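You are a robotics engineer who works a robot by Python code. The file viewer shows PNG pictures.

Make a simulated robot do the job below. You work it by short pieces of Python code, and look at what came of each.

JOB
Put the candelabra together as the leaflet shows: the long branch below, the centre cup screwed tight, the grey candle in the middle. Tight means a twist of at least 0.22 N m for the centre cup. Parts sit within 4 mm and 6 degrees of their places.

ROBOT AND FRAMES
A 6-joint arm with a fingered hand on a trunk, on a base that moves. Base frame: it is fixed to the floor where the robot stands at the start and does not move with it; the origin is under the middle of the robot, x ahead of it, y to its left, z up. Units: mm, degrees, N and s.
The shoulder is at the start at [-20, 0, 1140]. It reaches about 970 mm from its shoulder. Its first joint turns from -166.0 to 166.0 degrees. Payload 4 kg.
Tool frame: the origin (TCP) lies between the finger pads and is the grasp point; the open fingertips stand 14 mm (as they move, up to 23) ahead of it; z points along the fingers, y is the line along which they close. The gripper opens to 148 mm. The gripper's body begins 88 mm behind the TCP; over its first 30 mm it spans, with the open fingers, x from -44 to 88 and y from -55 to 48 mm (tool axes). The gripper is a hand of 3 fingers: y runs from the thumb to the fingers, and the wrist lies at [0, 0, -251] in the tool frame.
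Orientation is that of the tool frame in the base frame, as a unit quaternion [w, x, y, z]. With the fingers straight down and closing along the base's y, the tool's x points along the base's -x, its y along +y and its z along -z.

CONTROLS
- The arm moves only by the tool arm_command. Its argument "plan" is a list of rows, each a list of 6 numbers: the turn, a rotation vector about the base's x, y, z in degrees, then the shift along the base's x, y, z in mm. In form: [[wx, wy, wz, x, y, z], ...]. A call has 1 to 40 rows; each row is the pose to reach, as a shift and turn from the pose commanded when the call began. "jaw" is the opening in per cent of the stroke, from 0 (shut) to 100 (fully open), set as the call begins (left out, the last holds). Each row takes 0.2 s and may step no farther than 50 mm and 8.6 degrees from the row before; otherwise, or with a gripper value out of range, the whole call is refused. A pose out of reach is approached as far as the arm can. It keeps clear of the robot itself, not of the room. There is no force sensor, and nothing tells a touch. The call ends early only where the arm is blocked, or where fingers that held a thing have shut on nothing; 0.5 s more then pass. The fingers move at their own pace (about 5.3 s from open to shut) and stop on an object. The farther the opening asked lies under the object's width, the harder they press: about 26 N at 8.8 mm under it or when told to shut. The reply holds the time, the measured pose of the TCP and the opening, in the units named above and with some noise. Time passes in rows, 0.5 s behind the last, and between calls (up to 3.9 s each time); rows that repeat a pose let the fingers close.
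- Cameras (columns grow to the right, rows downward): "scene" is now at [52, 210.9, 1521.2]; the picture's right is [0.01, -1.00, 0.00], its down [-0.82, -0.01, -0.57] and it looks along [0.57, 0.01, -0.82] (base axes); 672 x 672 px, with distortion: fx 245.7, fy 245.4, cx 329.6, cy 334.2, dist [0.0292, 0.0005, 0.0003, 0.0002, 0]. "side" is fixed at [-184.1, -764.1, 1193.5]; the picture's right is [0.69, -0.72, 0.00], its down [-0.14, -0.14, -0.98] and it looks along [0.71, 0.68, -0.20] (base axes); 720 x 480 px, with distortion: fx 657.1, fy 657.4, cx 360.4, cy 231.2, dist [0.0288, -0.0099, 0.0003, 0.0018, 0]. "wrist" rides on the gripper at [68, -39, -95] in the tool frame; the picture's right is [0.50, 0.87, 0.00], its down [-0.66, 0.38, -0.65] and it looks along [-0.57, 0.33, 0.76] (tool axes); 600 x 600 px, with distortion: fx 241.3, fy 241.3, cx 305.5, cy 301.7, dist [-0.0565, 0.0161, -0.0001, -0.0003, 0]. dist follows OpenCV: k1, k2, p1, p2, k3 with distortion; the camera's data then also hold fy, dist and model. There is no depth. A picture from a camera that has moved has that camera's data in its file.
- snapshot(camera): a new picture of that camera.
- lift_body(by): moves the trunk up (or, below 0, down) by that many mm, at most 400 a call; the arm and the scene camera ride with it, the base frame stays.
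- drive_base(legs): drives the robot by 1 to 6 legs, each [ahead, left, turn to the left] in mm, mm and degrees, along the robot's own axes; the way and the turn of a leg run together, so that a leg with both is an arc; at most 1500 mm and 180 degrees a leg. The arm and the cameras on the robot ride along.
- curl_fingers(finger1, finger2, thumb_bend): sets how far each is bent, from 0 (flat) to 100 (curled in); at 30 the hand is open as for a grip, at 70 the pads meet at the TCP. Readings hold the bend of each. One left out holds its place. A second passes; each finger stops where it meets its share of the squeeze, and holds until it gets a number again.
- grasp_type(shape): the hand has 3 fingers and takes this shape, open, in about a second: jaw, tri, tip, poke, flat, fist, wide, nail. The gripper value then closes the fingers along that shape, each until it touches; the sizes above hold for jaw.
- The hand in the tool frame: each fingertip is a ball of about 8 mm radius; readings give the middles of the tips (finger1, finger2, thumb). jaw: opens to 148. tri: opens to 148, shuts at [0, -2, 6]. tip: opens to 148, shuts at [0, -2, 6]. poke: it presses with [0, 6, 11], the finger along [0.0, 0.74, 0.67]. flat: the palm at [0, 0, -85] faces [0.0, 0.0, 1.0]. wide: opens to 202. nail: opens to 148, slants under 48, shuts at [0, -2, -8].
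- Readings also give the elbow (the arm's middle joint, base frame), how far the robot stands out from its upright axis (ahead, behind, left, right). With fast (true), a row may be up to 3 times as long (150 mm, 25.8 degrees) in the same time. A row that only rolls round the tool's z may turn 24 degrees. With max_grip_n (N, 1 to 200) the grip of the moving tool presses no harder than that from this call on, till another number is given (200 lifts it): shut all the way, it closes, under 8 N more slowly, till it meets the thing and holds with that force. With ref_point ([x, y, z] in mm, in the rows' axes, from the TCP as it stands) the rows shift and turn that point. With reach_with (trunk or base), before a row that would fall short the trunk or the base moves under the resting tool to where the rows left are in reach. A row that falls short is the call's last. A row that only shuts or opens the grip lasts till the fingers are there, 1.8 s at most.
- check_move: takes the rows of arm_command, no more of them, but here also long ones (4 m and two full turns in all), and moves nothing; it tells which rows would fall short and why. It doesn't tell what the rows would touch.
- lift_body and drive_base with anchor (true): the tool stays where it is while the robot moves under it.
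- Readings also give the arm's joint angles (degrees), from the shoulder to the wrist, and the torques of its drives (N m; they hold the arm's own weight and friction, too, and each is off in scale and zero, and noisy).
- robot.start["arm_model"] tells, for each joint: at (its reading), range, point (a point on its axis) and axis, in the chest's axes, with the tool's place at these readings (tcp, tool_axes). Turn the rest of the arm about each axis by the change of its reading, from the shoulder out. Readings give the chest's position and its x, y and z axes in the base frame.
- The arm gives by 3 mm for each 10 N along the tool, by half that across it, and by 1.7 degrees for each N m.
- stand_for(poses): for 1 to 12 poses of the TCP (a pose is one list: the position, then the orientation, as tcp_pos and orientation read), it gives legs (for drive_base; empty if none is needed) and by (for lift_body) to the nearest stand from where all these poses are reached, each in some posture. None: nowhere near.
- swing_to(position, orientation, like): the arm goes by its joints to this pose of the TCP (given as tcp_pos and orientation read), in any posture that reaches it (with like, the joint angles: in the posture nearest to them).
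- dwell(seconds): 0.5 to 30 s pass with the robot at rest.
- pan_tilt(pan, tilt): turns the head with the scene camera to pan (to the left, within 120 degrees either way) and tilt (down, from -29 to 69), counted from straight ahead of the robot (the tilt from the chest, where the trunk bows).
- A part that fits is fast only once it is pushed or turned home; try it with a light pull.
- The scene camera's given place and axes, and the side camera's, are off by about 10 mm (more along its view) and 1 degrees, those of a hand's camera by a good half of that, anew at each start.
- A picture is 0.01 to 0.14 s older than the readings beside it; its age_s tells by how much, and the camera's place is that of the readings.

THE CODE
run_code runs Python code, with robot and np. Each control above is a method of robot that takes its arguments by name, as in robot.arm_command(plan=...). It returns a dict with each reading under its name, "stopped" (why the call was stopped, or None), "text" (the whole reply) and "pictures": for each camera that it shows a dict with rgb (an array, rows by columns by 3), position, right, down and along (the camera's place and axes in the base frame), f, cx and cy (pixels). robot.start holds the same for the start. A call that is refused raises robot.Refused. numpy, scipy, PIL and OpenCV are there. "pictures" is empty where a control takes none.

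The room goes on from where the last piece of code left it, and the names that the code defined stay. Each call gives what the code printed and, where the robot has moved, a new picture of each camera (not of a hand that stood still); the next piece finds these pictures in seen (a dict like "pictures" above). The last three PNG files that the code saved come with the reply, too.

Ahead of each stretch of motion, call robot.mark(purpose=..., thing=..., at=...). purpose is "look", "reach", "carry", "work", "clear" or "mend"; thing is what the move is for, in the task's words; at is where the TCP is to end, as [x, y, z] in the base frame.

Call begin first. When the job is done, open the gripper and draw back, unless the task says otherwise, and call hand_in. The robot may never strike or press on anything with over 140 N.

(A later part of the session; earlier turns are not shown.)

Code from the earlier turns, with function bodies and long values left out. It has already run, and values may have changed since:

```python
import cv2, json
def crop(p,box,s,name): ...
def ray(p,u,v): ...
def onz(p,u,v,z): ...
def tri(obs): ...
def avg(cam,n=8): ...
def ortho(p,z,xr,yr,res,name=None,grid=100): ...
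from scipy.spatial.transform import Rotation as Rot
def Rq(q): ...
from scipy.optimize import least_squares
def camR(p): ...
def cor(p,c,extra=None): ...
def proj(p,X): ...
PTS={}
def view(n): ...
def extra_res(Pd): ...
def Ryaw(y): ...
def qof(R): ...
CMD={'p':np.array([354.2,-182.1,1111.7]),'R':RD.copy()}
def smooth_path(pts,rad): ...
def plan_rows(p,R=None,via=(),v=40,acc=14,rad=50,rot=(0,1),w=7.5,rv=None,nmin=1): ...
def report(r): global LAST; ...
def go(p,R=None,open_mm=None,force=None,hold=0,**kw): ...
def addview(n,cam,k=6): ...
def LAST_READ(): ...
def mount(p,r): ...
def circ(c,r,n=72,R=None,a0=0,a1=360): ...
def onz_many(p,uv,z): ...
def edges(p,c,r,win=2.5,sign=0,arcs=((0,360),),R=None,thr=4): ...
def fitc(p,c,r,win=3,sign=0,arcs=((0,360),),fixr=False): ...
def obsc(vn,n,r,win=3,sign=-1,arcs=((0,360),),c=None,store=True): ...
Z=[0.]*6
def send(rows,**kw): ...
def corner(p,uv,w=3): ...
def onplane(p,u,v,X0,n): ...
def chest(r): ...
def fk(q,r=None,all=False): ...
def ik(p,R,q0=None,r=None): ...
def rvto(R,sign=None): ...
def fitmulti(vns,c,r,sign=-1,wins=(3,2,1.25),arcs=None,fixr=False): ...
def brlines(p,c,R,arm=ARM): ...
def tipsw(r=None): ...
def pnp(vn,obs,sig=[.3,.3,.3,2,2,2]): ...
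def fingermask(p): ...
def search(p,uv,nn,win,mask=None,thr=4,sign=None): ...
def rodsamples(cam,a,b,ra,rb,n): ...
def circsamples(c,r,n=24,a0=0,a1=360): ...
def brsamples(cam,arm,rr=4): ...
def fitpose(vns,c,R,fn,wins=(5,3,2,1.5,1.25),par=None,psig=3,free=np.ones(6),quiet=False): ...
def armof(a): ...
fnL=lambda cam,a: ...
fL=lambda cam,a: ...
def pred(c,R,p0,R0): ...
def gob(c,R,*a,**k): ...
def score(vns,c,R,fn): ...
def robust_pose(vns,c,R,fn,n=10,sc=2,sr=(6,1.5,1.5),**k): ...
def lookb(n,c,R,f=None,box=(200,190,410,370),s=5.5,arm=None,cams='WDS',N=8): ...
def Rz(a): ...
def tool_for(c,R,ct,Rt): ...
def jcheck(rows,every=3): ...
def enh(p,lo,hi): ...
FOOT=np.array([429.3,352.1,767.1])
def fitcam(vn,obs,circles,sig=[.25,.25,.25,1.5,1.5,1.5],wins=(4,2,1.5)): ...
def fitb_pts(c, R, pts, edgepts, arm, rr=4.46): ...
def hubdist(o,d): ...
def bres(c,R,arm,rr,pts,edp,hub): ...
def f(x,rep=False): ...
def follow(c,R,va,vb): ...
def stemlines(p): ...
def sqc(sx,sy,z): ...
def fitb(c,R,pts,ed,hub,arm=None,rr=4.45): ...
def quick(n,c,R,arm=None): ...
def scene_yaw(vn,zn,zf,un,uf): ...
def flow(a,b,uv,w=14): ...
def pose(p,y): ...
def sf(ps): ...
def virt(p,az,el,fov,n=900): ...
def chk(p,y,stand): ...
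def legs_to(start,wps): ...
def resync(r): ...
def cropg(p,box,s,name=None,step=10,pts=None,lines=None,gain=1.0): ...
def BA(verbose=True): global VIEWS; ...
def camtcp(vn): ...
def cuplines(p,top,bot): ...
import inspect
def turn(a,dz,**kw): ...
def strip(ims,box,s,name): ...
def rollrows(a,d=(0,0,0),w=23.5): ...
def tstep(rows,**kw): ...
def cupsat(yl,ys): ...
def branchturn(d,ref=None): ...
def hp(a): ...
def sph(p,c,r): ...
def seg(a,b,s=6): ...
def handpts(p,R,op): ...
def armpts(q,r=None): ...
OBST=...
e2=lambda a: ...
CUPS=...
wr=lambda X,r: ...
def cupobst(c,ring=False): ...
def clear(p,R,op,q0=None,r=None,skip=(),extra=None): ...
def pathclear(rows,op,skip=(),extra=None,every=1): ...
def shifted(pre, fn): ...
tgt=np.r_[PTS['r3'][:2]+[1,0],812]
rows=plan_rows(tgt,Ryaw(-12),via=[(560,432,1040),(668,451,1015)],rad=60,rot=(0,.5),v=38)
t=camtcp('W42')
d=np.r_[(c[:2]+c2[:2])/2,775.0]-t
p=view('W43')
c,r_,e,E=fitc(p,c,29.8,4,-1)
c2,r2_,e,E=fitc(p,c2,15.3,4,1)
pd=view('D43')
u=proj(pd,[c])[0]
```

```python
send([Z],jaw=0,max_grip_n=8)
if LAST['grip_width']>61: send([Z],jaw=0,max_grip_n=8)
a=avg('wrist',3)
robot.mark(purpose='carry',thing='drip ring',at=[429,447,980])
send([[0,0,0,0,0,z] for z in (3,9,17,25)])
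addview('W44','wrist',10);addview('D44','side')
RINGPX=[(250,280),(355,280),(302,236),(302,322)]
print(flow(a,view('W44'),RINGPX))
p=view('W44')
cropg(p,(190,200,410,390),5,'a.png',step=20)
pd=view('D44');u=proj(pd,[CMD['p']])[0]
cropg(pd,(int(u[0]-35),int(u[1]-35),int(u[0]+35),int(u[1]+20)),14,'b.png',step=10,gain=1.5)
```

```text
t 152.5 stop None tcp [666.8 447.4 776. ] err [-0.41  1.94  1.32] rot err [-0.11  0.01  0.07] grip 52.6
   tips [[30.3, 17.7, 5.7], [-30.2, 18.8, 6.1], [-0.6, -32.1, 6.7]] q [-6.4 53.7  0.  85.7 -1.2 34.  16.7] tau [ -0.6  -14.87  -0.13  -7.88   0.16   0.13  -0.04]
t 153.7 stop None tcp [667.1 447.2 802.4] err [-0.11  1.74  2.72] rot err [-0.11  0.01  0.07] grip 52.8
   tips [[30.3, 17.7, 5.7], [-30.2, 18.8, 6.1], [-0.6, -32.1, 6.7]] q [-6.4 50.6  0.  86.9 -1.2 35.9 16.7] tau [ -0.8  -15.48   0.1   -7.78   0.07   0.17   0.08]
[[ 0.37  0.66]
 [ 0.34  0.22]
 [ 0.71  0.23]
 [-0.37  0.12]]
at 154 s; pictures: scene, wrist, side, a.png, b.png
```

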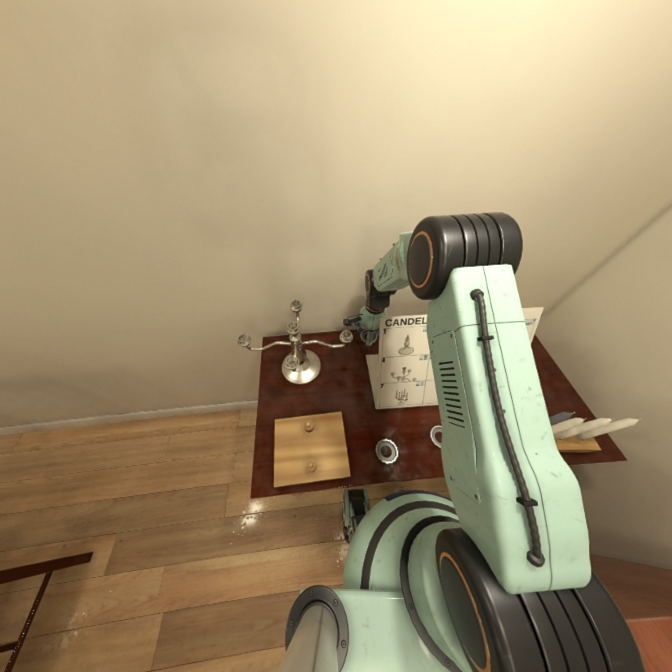

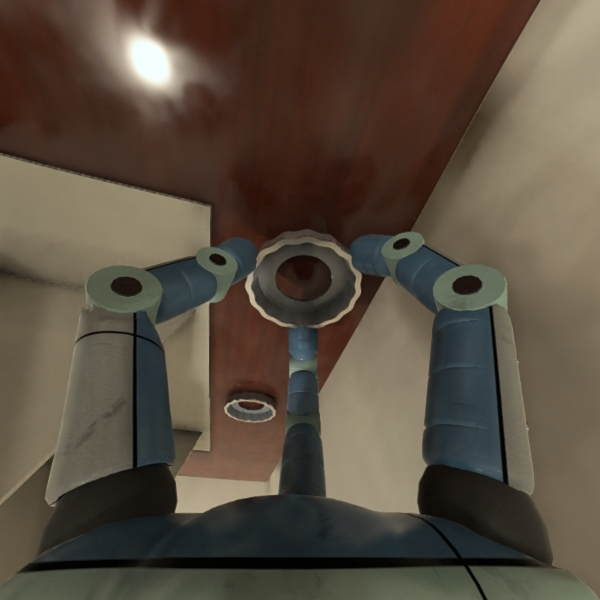

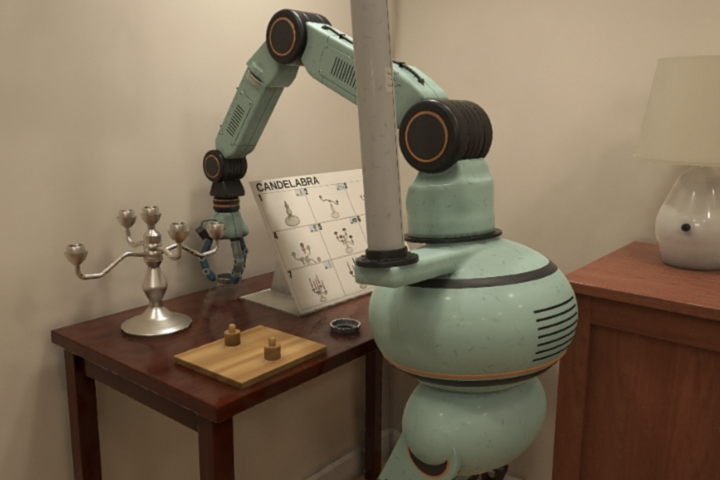

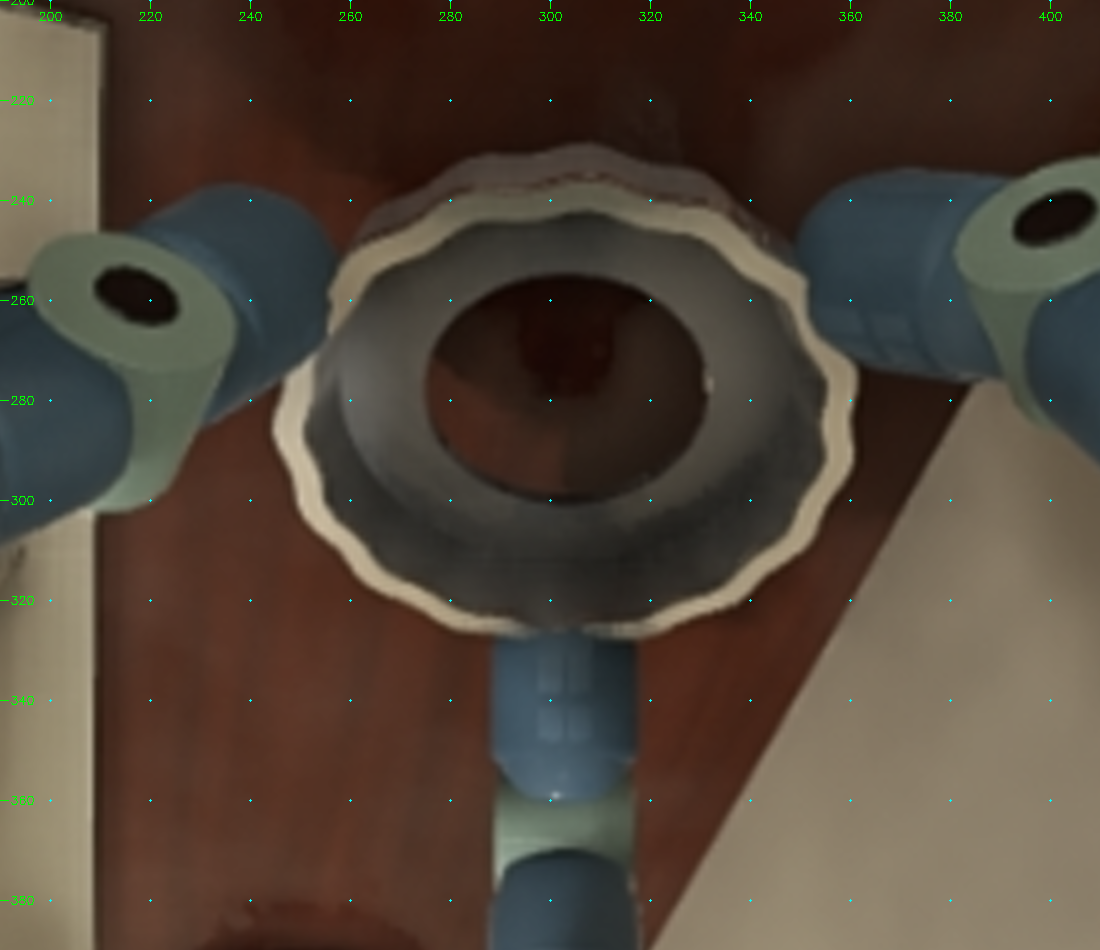

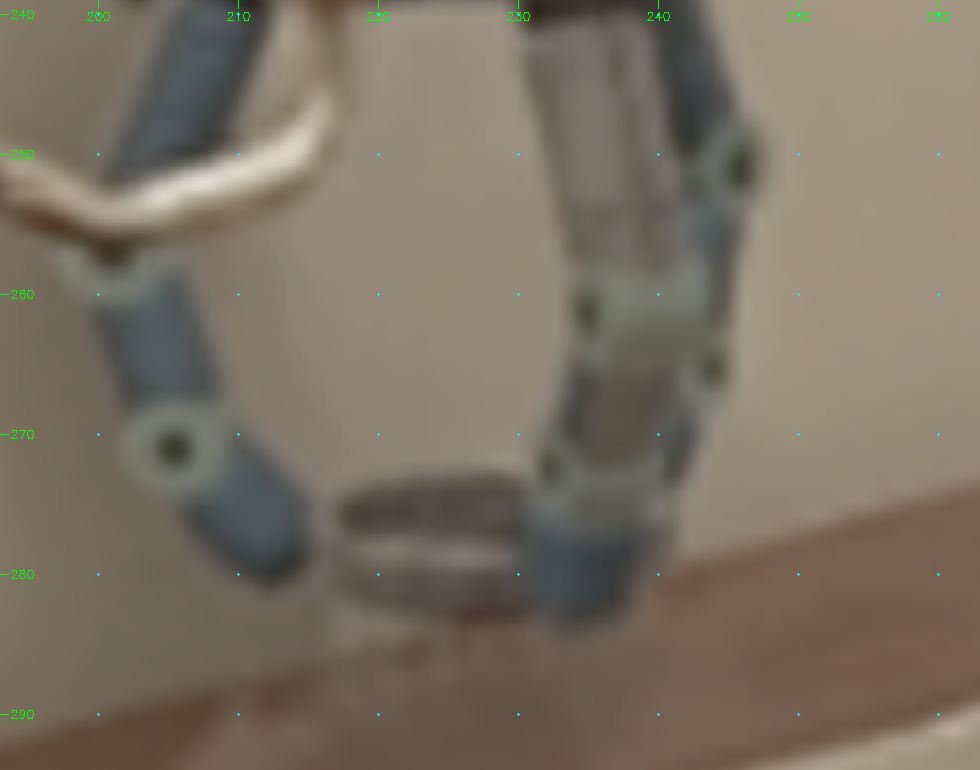

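```python
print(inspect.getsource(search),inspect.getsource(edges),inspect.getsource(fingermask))
fitcam('W41',{},[(FOOT,65.8,0,360)])
for vn in ('W40','W41'):
    p=view(vn)
    for k in 'FLCNR':
        try:
            c,r_,e,E=fitc(p,CUPS[k],11.7,3,1);print(vn,k,c,c-CUPS[k],round(r_,2),round(e,2),len(E))
        except Exception as ex_:print(vn,k,'-')
p=view('W41');cropg(p,(0,0,600,420),2.2,'a.png',step=50,lines=[proj(p,circ(c,13.85)) for c in CUPS.values()])
p=view('D41');cropg(p,(55,195,235,275),8,'b.png',step=20,lines=[proj(p,circ(c,13.85)) for c in CUPS.values()]+[proj(p,circ(c-[0,0,14],19.5)) for c in CUPS.values()])
```

```text
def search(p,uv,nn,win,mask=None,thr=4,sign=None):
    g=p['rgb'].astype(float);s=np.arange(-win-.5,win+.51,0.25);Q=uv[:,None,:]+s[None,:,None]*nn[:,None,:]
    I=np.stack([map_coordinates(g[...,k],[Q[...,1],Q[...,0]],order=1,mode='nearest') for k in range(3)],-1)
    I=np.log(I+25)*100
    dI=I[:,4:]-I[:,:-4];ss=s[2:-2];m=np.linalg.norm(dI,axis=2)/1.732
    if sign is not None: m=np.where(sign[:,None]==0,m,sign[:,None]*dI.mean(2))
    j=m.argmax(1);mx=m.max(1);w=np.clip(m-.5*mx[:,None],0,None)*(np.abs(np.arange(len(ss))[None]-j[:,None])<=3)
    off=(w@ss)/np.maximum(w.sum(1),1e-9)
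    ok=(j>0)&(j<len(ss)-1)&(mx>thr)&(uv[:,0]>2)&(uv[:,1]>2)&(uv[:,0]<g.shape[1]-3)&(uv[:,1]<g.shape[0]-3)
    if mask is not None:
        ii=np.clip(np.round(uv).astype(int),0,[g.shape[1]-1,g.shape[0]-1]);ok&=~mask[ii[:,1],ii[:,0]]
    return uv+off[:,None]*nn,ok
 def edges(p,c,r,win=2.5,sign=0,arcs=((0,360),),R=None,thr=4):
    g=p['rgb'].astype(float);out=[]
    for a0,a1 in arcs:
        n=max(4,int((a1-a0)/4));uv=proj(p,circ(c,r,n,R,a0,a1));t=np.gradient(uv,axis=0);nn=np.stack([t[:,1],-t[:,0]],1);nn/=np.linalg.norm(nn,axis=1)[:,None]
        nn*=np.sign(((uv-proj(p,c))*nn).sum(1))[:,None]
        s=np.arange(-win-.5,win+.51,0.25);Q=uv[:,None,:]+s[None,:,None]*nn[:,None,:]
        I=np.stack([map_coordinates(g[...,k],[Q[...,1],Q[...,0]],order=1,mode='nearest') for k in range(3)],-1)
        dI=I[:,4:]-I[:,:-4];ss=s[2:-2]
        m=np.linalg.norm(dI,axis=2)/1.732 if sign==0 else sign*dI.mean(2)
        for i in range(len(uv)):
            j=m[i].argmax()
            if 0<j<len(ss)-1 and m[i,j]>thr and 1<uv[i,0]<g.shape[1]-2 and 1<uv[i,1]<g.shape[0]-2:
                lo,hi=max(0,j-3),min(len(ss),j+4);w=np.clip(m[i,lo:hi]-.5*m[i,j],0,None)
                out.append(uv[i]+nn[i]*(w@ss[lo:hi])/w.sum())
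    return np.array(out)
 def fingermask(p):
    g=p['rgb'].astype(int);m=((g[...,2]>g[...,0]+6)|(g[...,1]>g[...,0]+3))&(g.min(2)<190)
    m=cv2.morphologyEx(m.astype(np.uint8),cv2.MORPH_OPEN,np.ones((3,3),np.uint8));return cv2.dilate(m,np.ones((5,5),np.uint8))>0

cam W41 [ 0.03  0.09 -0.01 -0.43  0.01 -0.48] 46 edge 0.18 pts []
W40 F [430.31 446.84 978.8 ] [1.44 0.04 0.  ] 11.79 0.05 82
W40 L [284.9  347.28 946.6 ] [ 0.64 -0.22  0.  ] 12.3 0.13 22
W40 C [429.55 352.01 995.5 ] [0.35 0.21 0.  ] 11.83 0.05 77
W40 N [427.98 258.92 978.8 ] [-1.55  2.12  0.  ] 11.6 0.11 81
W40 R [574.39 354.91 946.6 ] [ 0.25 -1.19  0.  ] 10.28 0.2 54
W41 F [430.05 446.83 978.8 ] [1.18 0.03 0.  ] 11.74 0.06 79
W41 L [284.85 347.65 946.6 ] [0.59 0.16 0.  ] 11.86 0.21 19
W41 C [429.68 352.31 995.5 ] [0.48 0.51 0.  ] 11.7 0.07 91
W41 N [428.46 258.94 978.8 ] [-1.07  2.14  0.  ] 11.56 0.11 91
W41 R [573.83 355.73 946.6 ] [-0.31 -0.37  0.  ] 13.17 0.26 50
at 154 s; pictures: a.png, b.png
```

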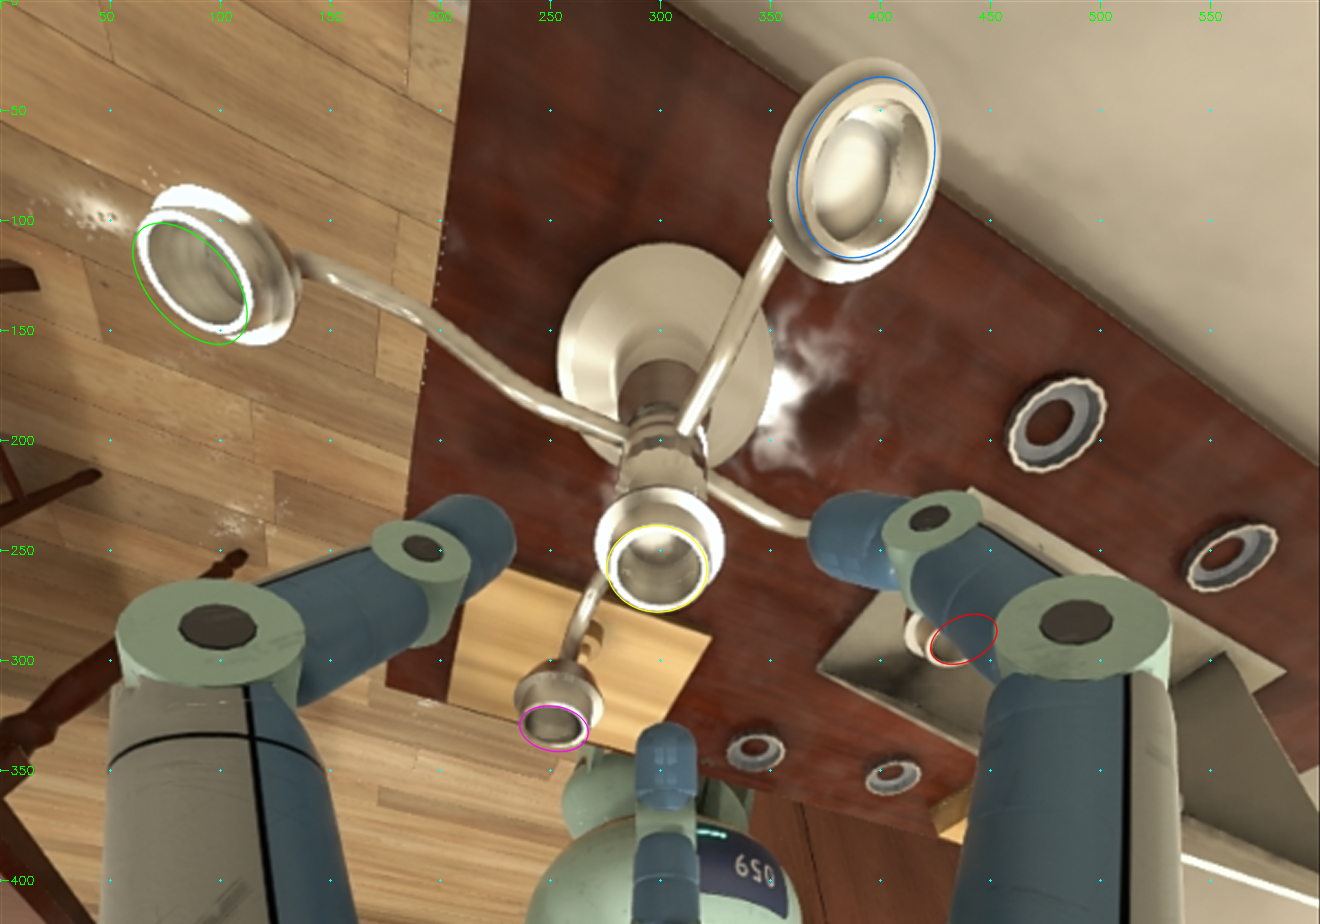

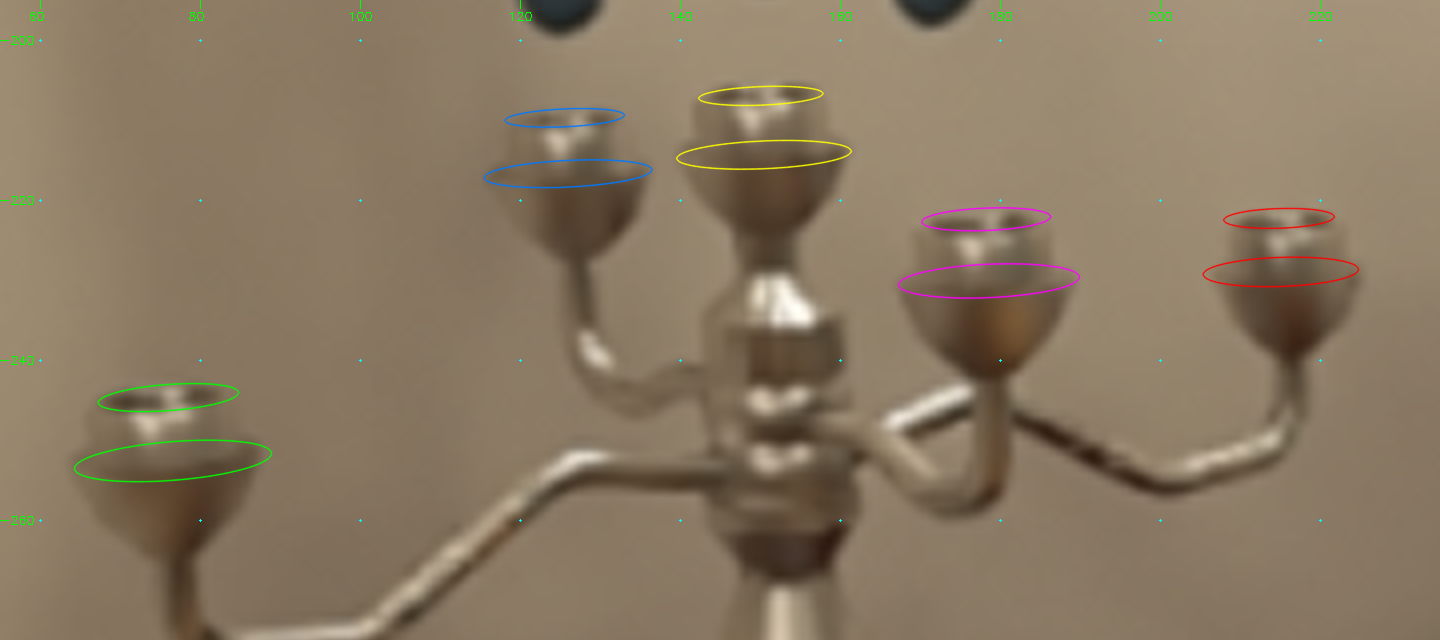

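```python
x=fitmulti(['W40','W41'],[284.5,351,946.6],11.7,sign=1,wins=(4,2,1.25))
x=fitmulti(['W40','W41'],[430.2,446.8,978.8],11.7,sign=1)
x=fitmulti(['W40','W41'],[428.2,258.5,978.8],11.7,sign=1)
x=fitmulti(['W40','W41'],[429.5,352,995.5],11.7,sign=1)
def tiltR(a):return Rot.from_rotvec([a[0],a[1],0],degrees=True).as_matrix()
def cpts(c,Rm,r_,h,ang):
    return c+(np.c_[r_*np.cos(ang),r_*np.sin(ang),np.full(len(ang),h)])@Rm.T
def fitrev(p,c,prof,tilt=(0,0),tsig=6,wins=(4,2.5,1.5),thr=8,zsig=None,keep=None):
    # prof: list of (r,h,sigma px,sign)
    x=np.r_[c,tilt].astype(float);ang=np.linspace(0,2*np.pi,128,endpoint=False);m=fingermask(p);z0=c[2]
    for w in wins:
        D=[]
        for r_,h,s_,sg in prof:
            Rm=tiltR(x[3:]);uv=proj(p,cpts(x[:3],Rm,r_,h,ang));t=proj(p,cpts(x[:3],Rm,r_,h,ang+.01))-uv;t/=np.linalg.norm(t,axis=1)[:,None];nn=np.c_[t[:,1],-t[:,0]]
            nn*=np.sign(((uv-uv.mean(0))*nn).sum(1))[:,None]
            E,ok=search(p,uv,nn,max(w,3*s_),m,thr,np.full(len(uv),sg))
            if keep is not None: ok&=keep(uv)
            D.append((r_,h,s_,ang[ok],E[ok],nn[ok]))
        def f(y):
            o=[((proj(p,cpts(y[:3],tiltR(y[3:]),r_,h,a))-E)*nn).sum(1)/s_ for r_,h,s_,a,E,nn in D if len(a)]+[(y[3:]-tilt)/tsig]
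            if zsig:o.append([(y[2]-z0)/zsig])
            return np.concatenate(o)
        s=least_squares(f,x,loss='soft_l1',f_scale=1.5);x=s.x
    print('  rev',x.round(2),[len(d[3]) for d in D],np.median(np.abs(s.fun)).round(2))
    return x,[proj(p,cpts(x[:3],tiltR(x[3:]),r_,h,np.r_[ang,0])) for r_,h,_,_ in prof]
RPROF=[(29.75,0,.9,-1),(15.4,-8.7,.25,0)]
for vn in ('W42','W43'):fitrev(view(vn),[667,446.6,771.15],RPROF)
p=view('W44');t=camtcp('W44');x,L=fitrev(p,t+[1,0,-3],RPROF);print(t,x[:3]-t)
cropg(p,(230,210,380,340),7,'a.png',step=20,lines=L)
```

```text
fit [287.07 352.4  948.76  11.55] {'W40': (91, 0.19), 'W41': (91, 0.29)}
fit [429.68 446.38 980.93  11.56] {'W40': (83, 0.24), 'W41': (78, 0.2)}
fit [428.27 258.52 978.48  11.61] {'W40': (81, 0.17), 'W41': (91, 0.2)}
fit [429.15 353.15 997.07  11.59] {'W40': (77, 0.15), 'W41': (91, 0.15)}
  rev [667.2  447.18 770.56  -0.82   1.18] [128, 128] 0.72
  rev [667.59 446.49 770.73  -0.17  -0.22] [128, 124] 0.5
  rev [667.89 448.87 797.99  -0.85   0.01] [94, 128] 0.42
[666.99 447.61 801.34] [ 0.91  1.26 -3.34]
at 154 s; pictures: a.png
```

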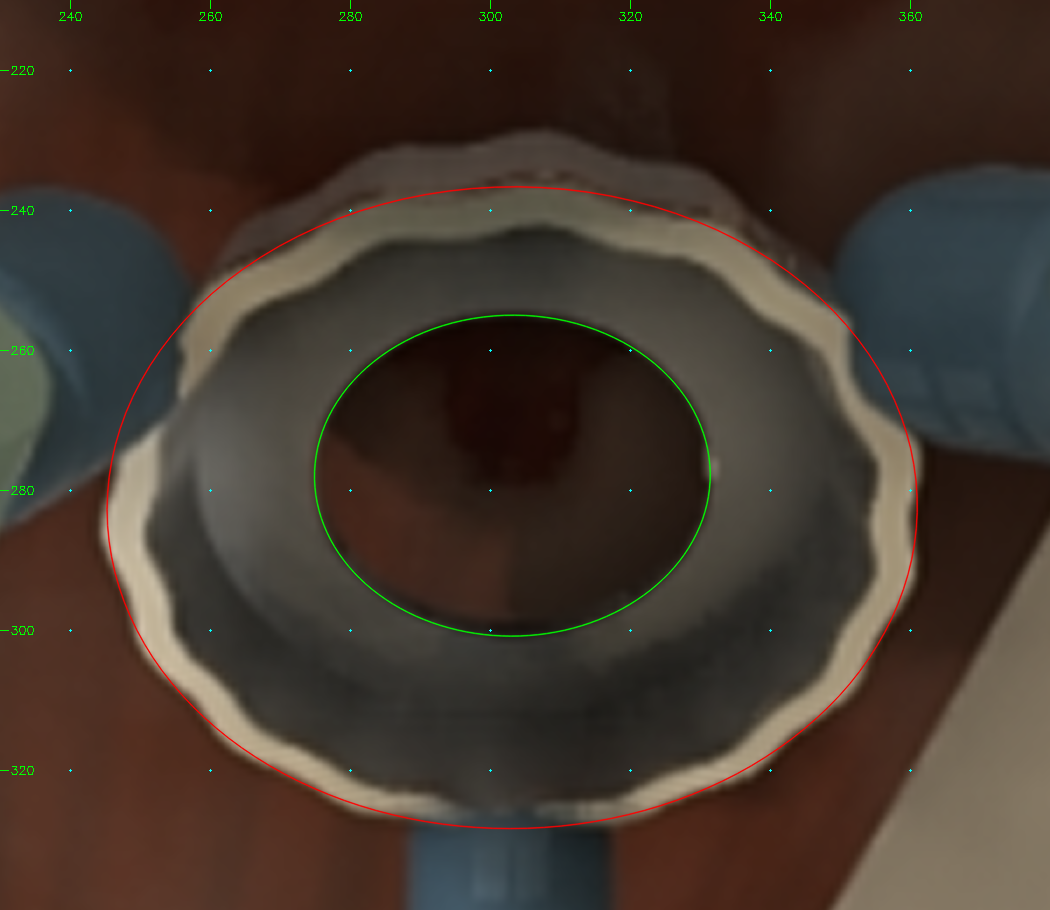

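```python
CUPS['F']=np.array([430.1,446.4,979.]);CUPS['N']=np.array([428.4,258.2,979.]);CUPS['L']=np.array([285.3,352.3,947.]);CUPS['R']=np.array([573.5,352.,947.]);CUPS['C']=np.array([429.4,352.2,995.7])
for k,c in CUPS.items():OBST['cup'+k]=cupobst(c)
RINGX=wr(circ(np.array([0,0,9.]),25,24),6)
def pathmin(rows,op,skip=(),extra=None,show=5):
    q=None;best={};Q=[]
    for i,rw in enumerate(rows):
        p=CMD['p']+rw[3:];q,e,o=clear(p,Rot.from_rotvec(rw[:3],degrees=True).as_matrix()@CMD['R'],op,q,skip=skip,extra=extra);Q.append(q)
        for v,k in o:
            if k not in best or v<best[k][0]:best[k]=(v,i)
    b=sorted([(v,k,i) for k,(v,i) in best.items()]);Q=np.array(Q);print(len(rows),'rows',b[:show],'q',Q.min(0).round(),Q.max(0).round());return b[0][0]
tgt=CUPS['F']+[0,-2.3,18.5]
rows=plan_rows(tgt,Ryaw(0),via=[(668,447,1000),(560,445,1022),(tgt[0],tgt[1],1022)],rad=55,rot=(.45,.85),v=36,acc=10)
assert pathmin(rows,56,skip=('cupF',),extra=RINGX)>=15
send(rows)
def ringlook(n,k):
    addview('W%d'%n,'wrist',10);addview('D%d'%n,'side')
    p=view('W%d'%n);t=camtcp('W%d'%n);x,L=fitrev(p,t+[1,1,-3.3],RPROF);print('tcp',t,'ring-tcp',x[:3]-t)
    hole=x[:3]+tiltR(x[3:])@[0,0,-10];poly=L[1].astype(np.float32)
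    keep=lambda uv:np.array([cv2.pointPolygonTest(poly,(float(a),float(b)),True)>2.5 for a,b in uv])
    y,L2=fitrev(p,CUPS[k],[(11.65,0,.3,1),(13.85,0,.4,-1)],tsig=.3,zsig=.25,keep=keep,wins=(3,2,1.5))
    print('cup-hole',y[:3]-hole)
    cropg(p,(240,215,370,335),8,'a.png',step=20,lines=L+L2)
    pd=view('D%d'%n);u=proj(pd,[CUPS[k]])[0]
    cropg(pd,(int(u[0]-35),int(u[1]-30),int(u[0]+35),int(u[1]+25)),14,'b.png',step=10,gain=1.2)
    return y[:3]-hole
d=ringlook(45,'F')
```

```text
16 rows [(20, 'h:wall', 14), (21, 'a:wall', 14), (22, 'h:cupC', 15), (27, 'h:leaf', 6), (29, 'h:cupR', 1)] q [-29.  31.   0.  69.  -4.  36.  16.] [-6. 50.  0. 89. -1. 65. 28.]
t 157.4 stop None tcp [428.9 443.6 998. ] err [-1.2 -0.5  0.5] rot err [-0.11  0.23 -0.  ] grip 52.5
   tips [[30.1, 16.9, 6.3], [-30.6, 17.1, 5.3], [-0.4, -33.2, 6.4]] q [-29.3  41.4   0.   68.7  -3.4  64.2  28.1] tau [ -1.7  -15.77  -0.07 -10.4    0.32   0.01  -0.04]
  rev [431.38 445.13 992.86  -0.5   -1.76] [60, 113] 1.0
tcp [429.82 444.11 998.25] ring-tcp [ 1.56  1.02 -5.39]
  rev [429.25 446.52 980.55   7.45  -0.09] [66, 24] 0.61
cup-hole [-2.44  1.47 -2.32]
at 157 s; pictures: scene, wrist, side, a.png, b.png
```

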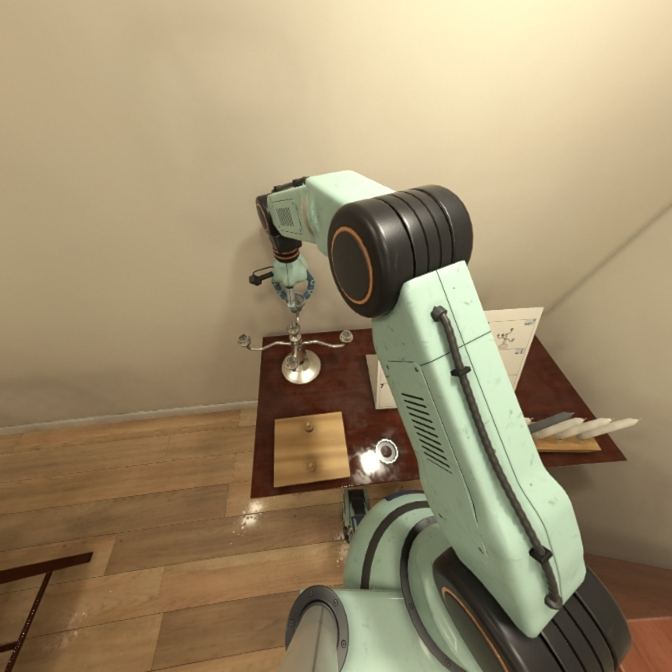

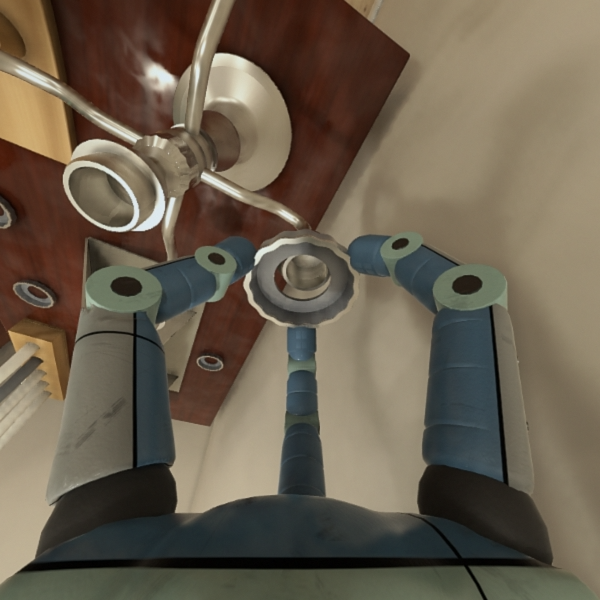

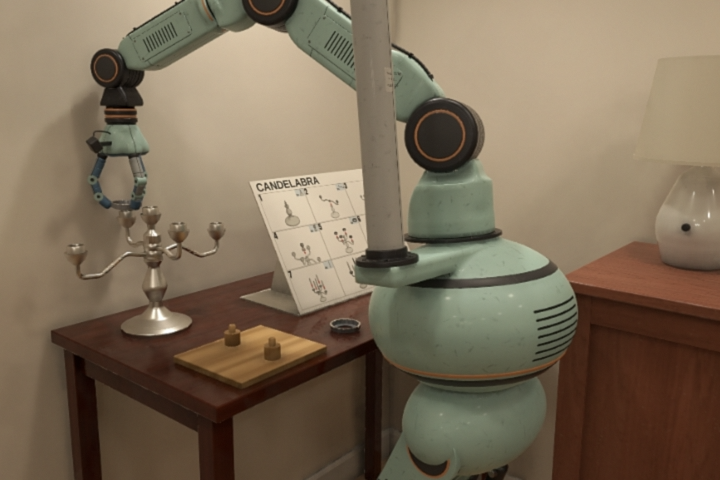

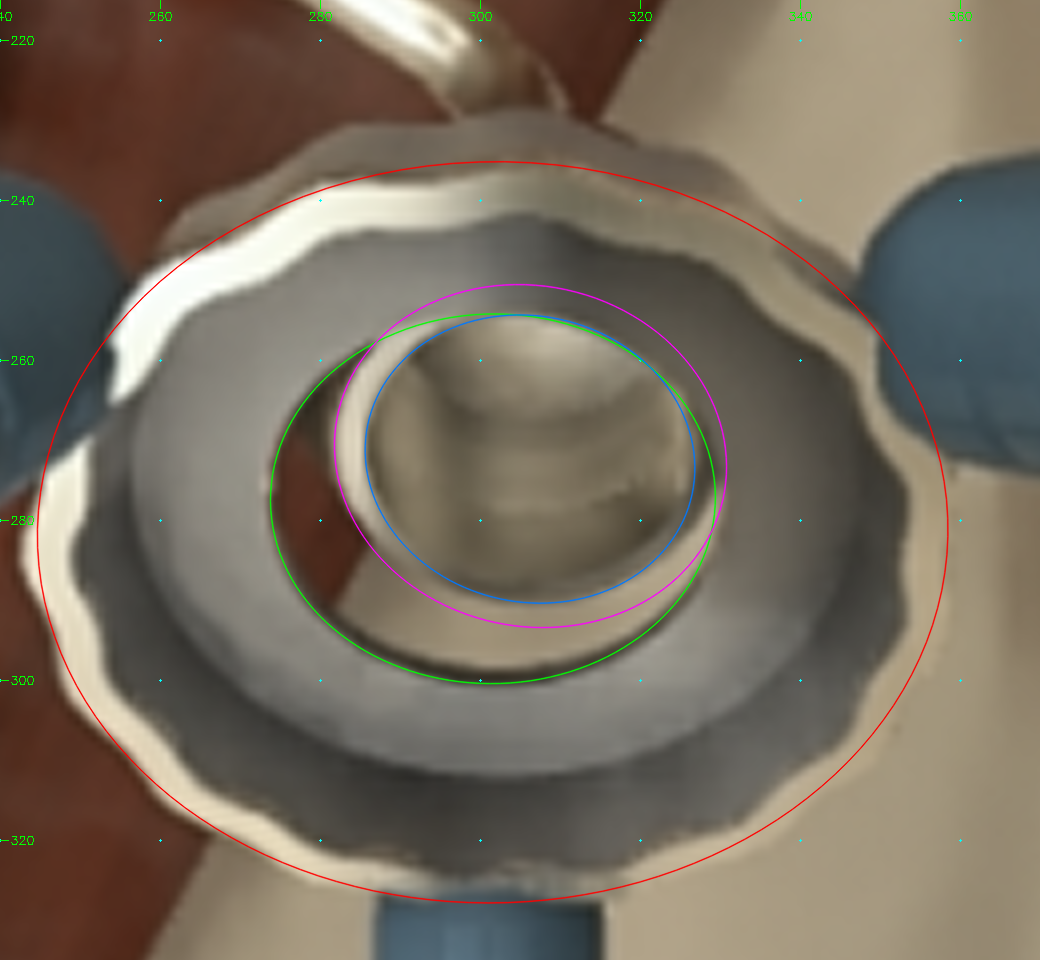

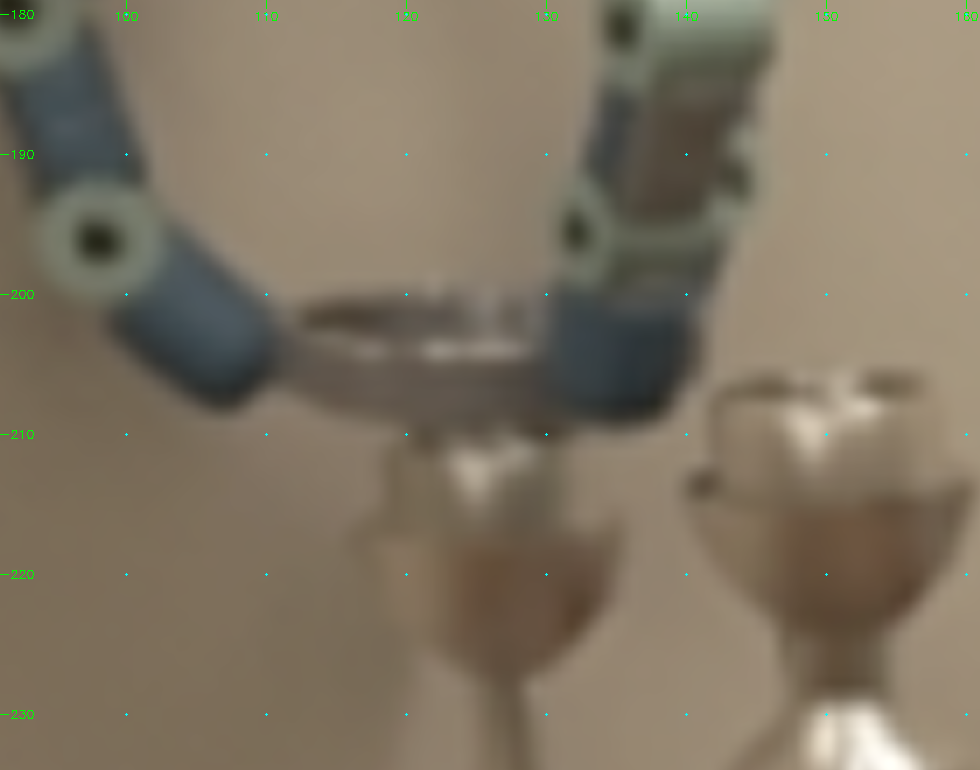

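```python
def fitxy(p,c,prof,wins=(4,2.5,1.5),thr=8,keep=None,scale=False):
    x=np.r_[c[:2],0.].astype(float);ang=np.linspace(0,2*np.pi,128,endpoint=False);m=fingermask(p) if keep is None else None;I3=np.eye(3)
    P=lambda y,r_,h,a:proj(p,cpts(np.r_[y[:2],c[2]],I3,r_+(y[2] if scale else 0),h,a))
    for w in wins:
        D=[]
        for r_,h,s_,sg in prof:
            uv=P(x,r_,h,ang);t=P(x,r_,h,ang+.01)-uv;t/=np.linalg.norm(t,axis=1)[:,None];nn=np.c_[t[:,1],-t[:,0]];nn*=np.sign(((uv-uv.mean(0))*nn).sum(1))[:,None]
            E,ok=search(p,uv,nn,w,m,thr,np.full(len(uv),sg))
            if keep is not None: ok&=keep(E)
            D.append((r_,h,s_,ang[ok],E[ok],nn[ok]))
        s=least_squares(lambda y:np.concatenate([((P(y,r_,h,a)-E)*nn).sum(1)/s_ for r_,h,s_,a,E,nn in D if len(a)]+[[y[2]*.01]]),x,loss='cauchy',f_scale=1.5);x=s.x
    print('  xy',x.round(2),[len(d[3]) for d in D],np.median(np.abs(s.fun)).round(2))
    return np.r_[x[:2],c[2]],[P(x,r_,h,np.r_[ang,0]) for r_,h,_,_ in prof]
def ringlook(n,k,new=True,hz=-12.05):
    if new:addview('W%d'%n,'wrist',12);addview('D%d'%n,'side')
    p=view('W%d'%n);t=camtcp('W%d'%n);hole,L=fitxy(p,t+[.7,.5,hz],[(15.4,0,.3,0)],keep=lambda uv:np.ones(len(uv),bool),scale=True);print('tcp',t,'hole-tcp',hole-t)
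    poly=L[0].astype(np.float32);keep=lambda uv:np.array([cv2.pointPolygonTest(poly,(float(a),float(b)),True)>2.5 for a,b in uv])
    y,L2=fitxy(p,CUPS[k],[(11.65,0,.3,1),(13.85,0,.4,-1)],keep=keep,wins=(3,2,1.5))
    print('cup',y,'cup-hole',y-hole)
    cropg(p,(240,215,370,335),8,'a.png',step=20,lines=L+L2)
    pd=view('D%d'%n);u=proj(pd,[CUPS[k]])[0]
    cropg(pd,(int(u[0]-35),int(u[1]-30),int(u[0]+35),int(u[1]+25)),14,'b.png',step=10,gain=1.2,lines=[proj(pd,circ(hole+[0,0,8.7],29.75)),proj(pd,circ(y-[0,0,14],19.5))])
    return y-hole
d=ringlook(45,'F')
```

```text
xy [430.37 444.54  -0.05] [110] 0.65
tcp [429.82 444.11 998.25] hole-tcp [  0.55   0.43 -12.05]
  xy [429.31 446.58   0.  ] [47, 25] 0.35
cup [429.31 446.58 979.  ] cup-hole [-1.06  2.04 -7.2 ]
at 157 s; pictures: a.png, b.png
```

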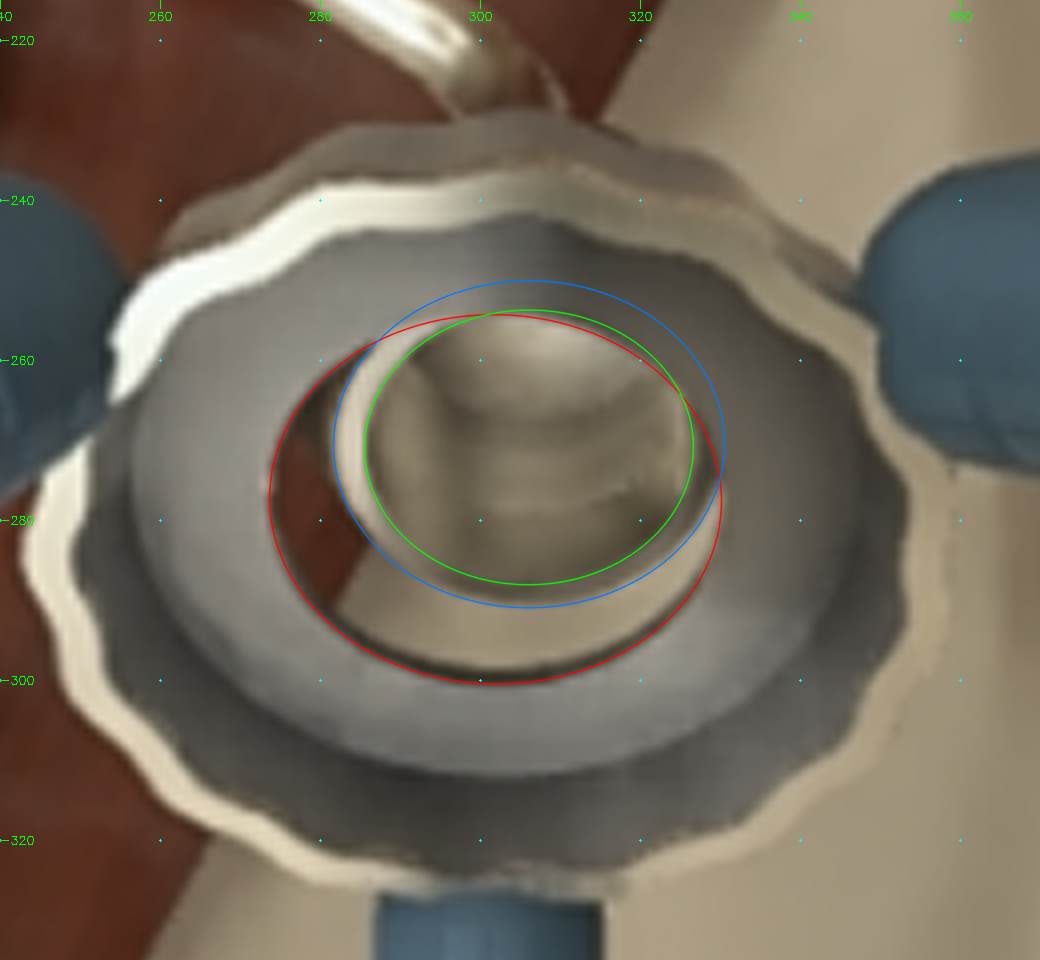

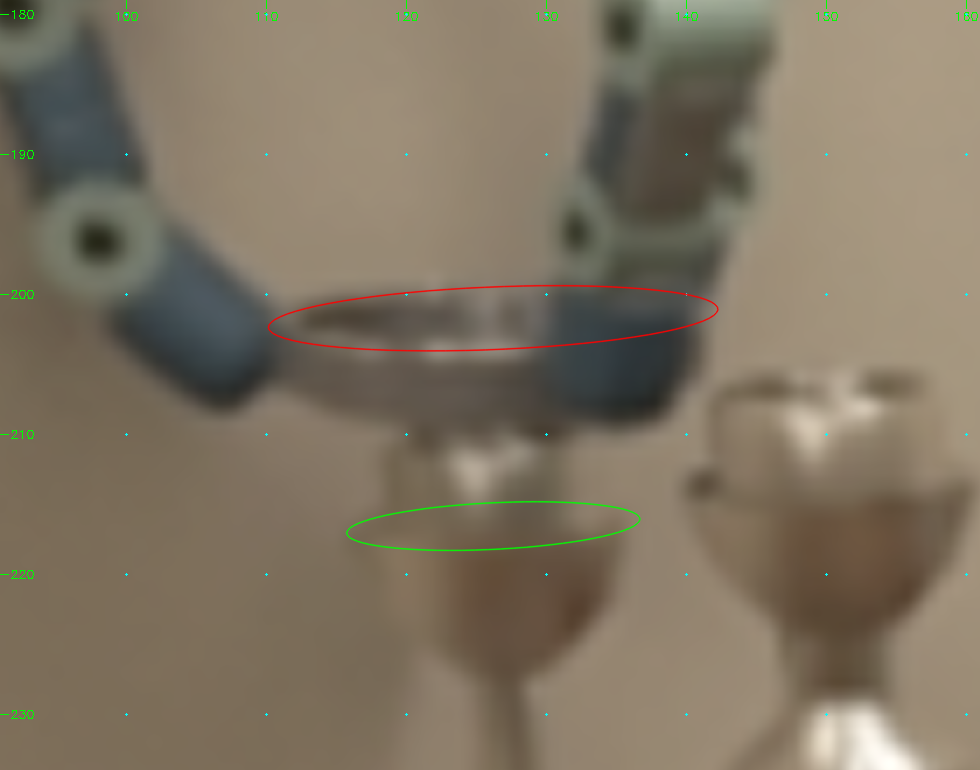

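```python
send([[0,0,0,-.4,1.8,-1],[0,0,0,-.5,2.2,-3],[0,0,0,-.5,2.2,-5.5],[0,0,0,-.5,2.2,-8]])
d=ringlook(46,'F')
print(flow(view('W45'),view('W46'),RINGPX),branchturn(view('D46'))[0])
```

```text
t 158.4 stop None tcp [428.5 445.7 990. ] err [-1.1 -0.6  0.5] rot err [-0.11  0.23 -0.  ] grip 52.4
   tips [[30.1, 16.9, 6.3], [-30.6, 17.1, 5.3], [-0.4, -33.2, 6.4]] q [-29.2  42.4   0.   68.1  -3.4  63.7  28. ] tau [ -1.78 -15.57   0.37 -10.46   0.16  -0.01  -0.01]
  xy [429.44 447.46  -1.37] [114] 0.5
tcp [428.52 447.61 990.85] hole-tcp [  0.92  -0.15 -12.05]
  xy [429.19 447.24   0.  ] [107, 0] 0.66
cup [429.19 447.24 979.  ] cup-hole [-0.25 -0.22  0.2 ]
[[ 0.41  0.12]
 [ 0.35 -0.07]
 [-4.27  0.68]
 [ 0.74 -0.08]] [-24.44 -10.86]
at 158 s; pictures: scene, wrist, side, a.png, b.png
```

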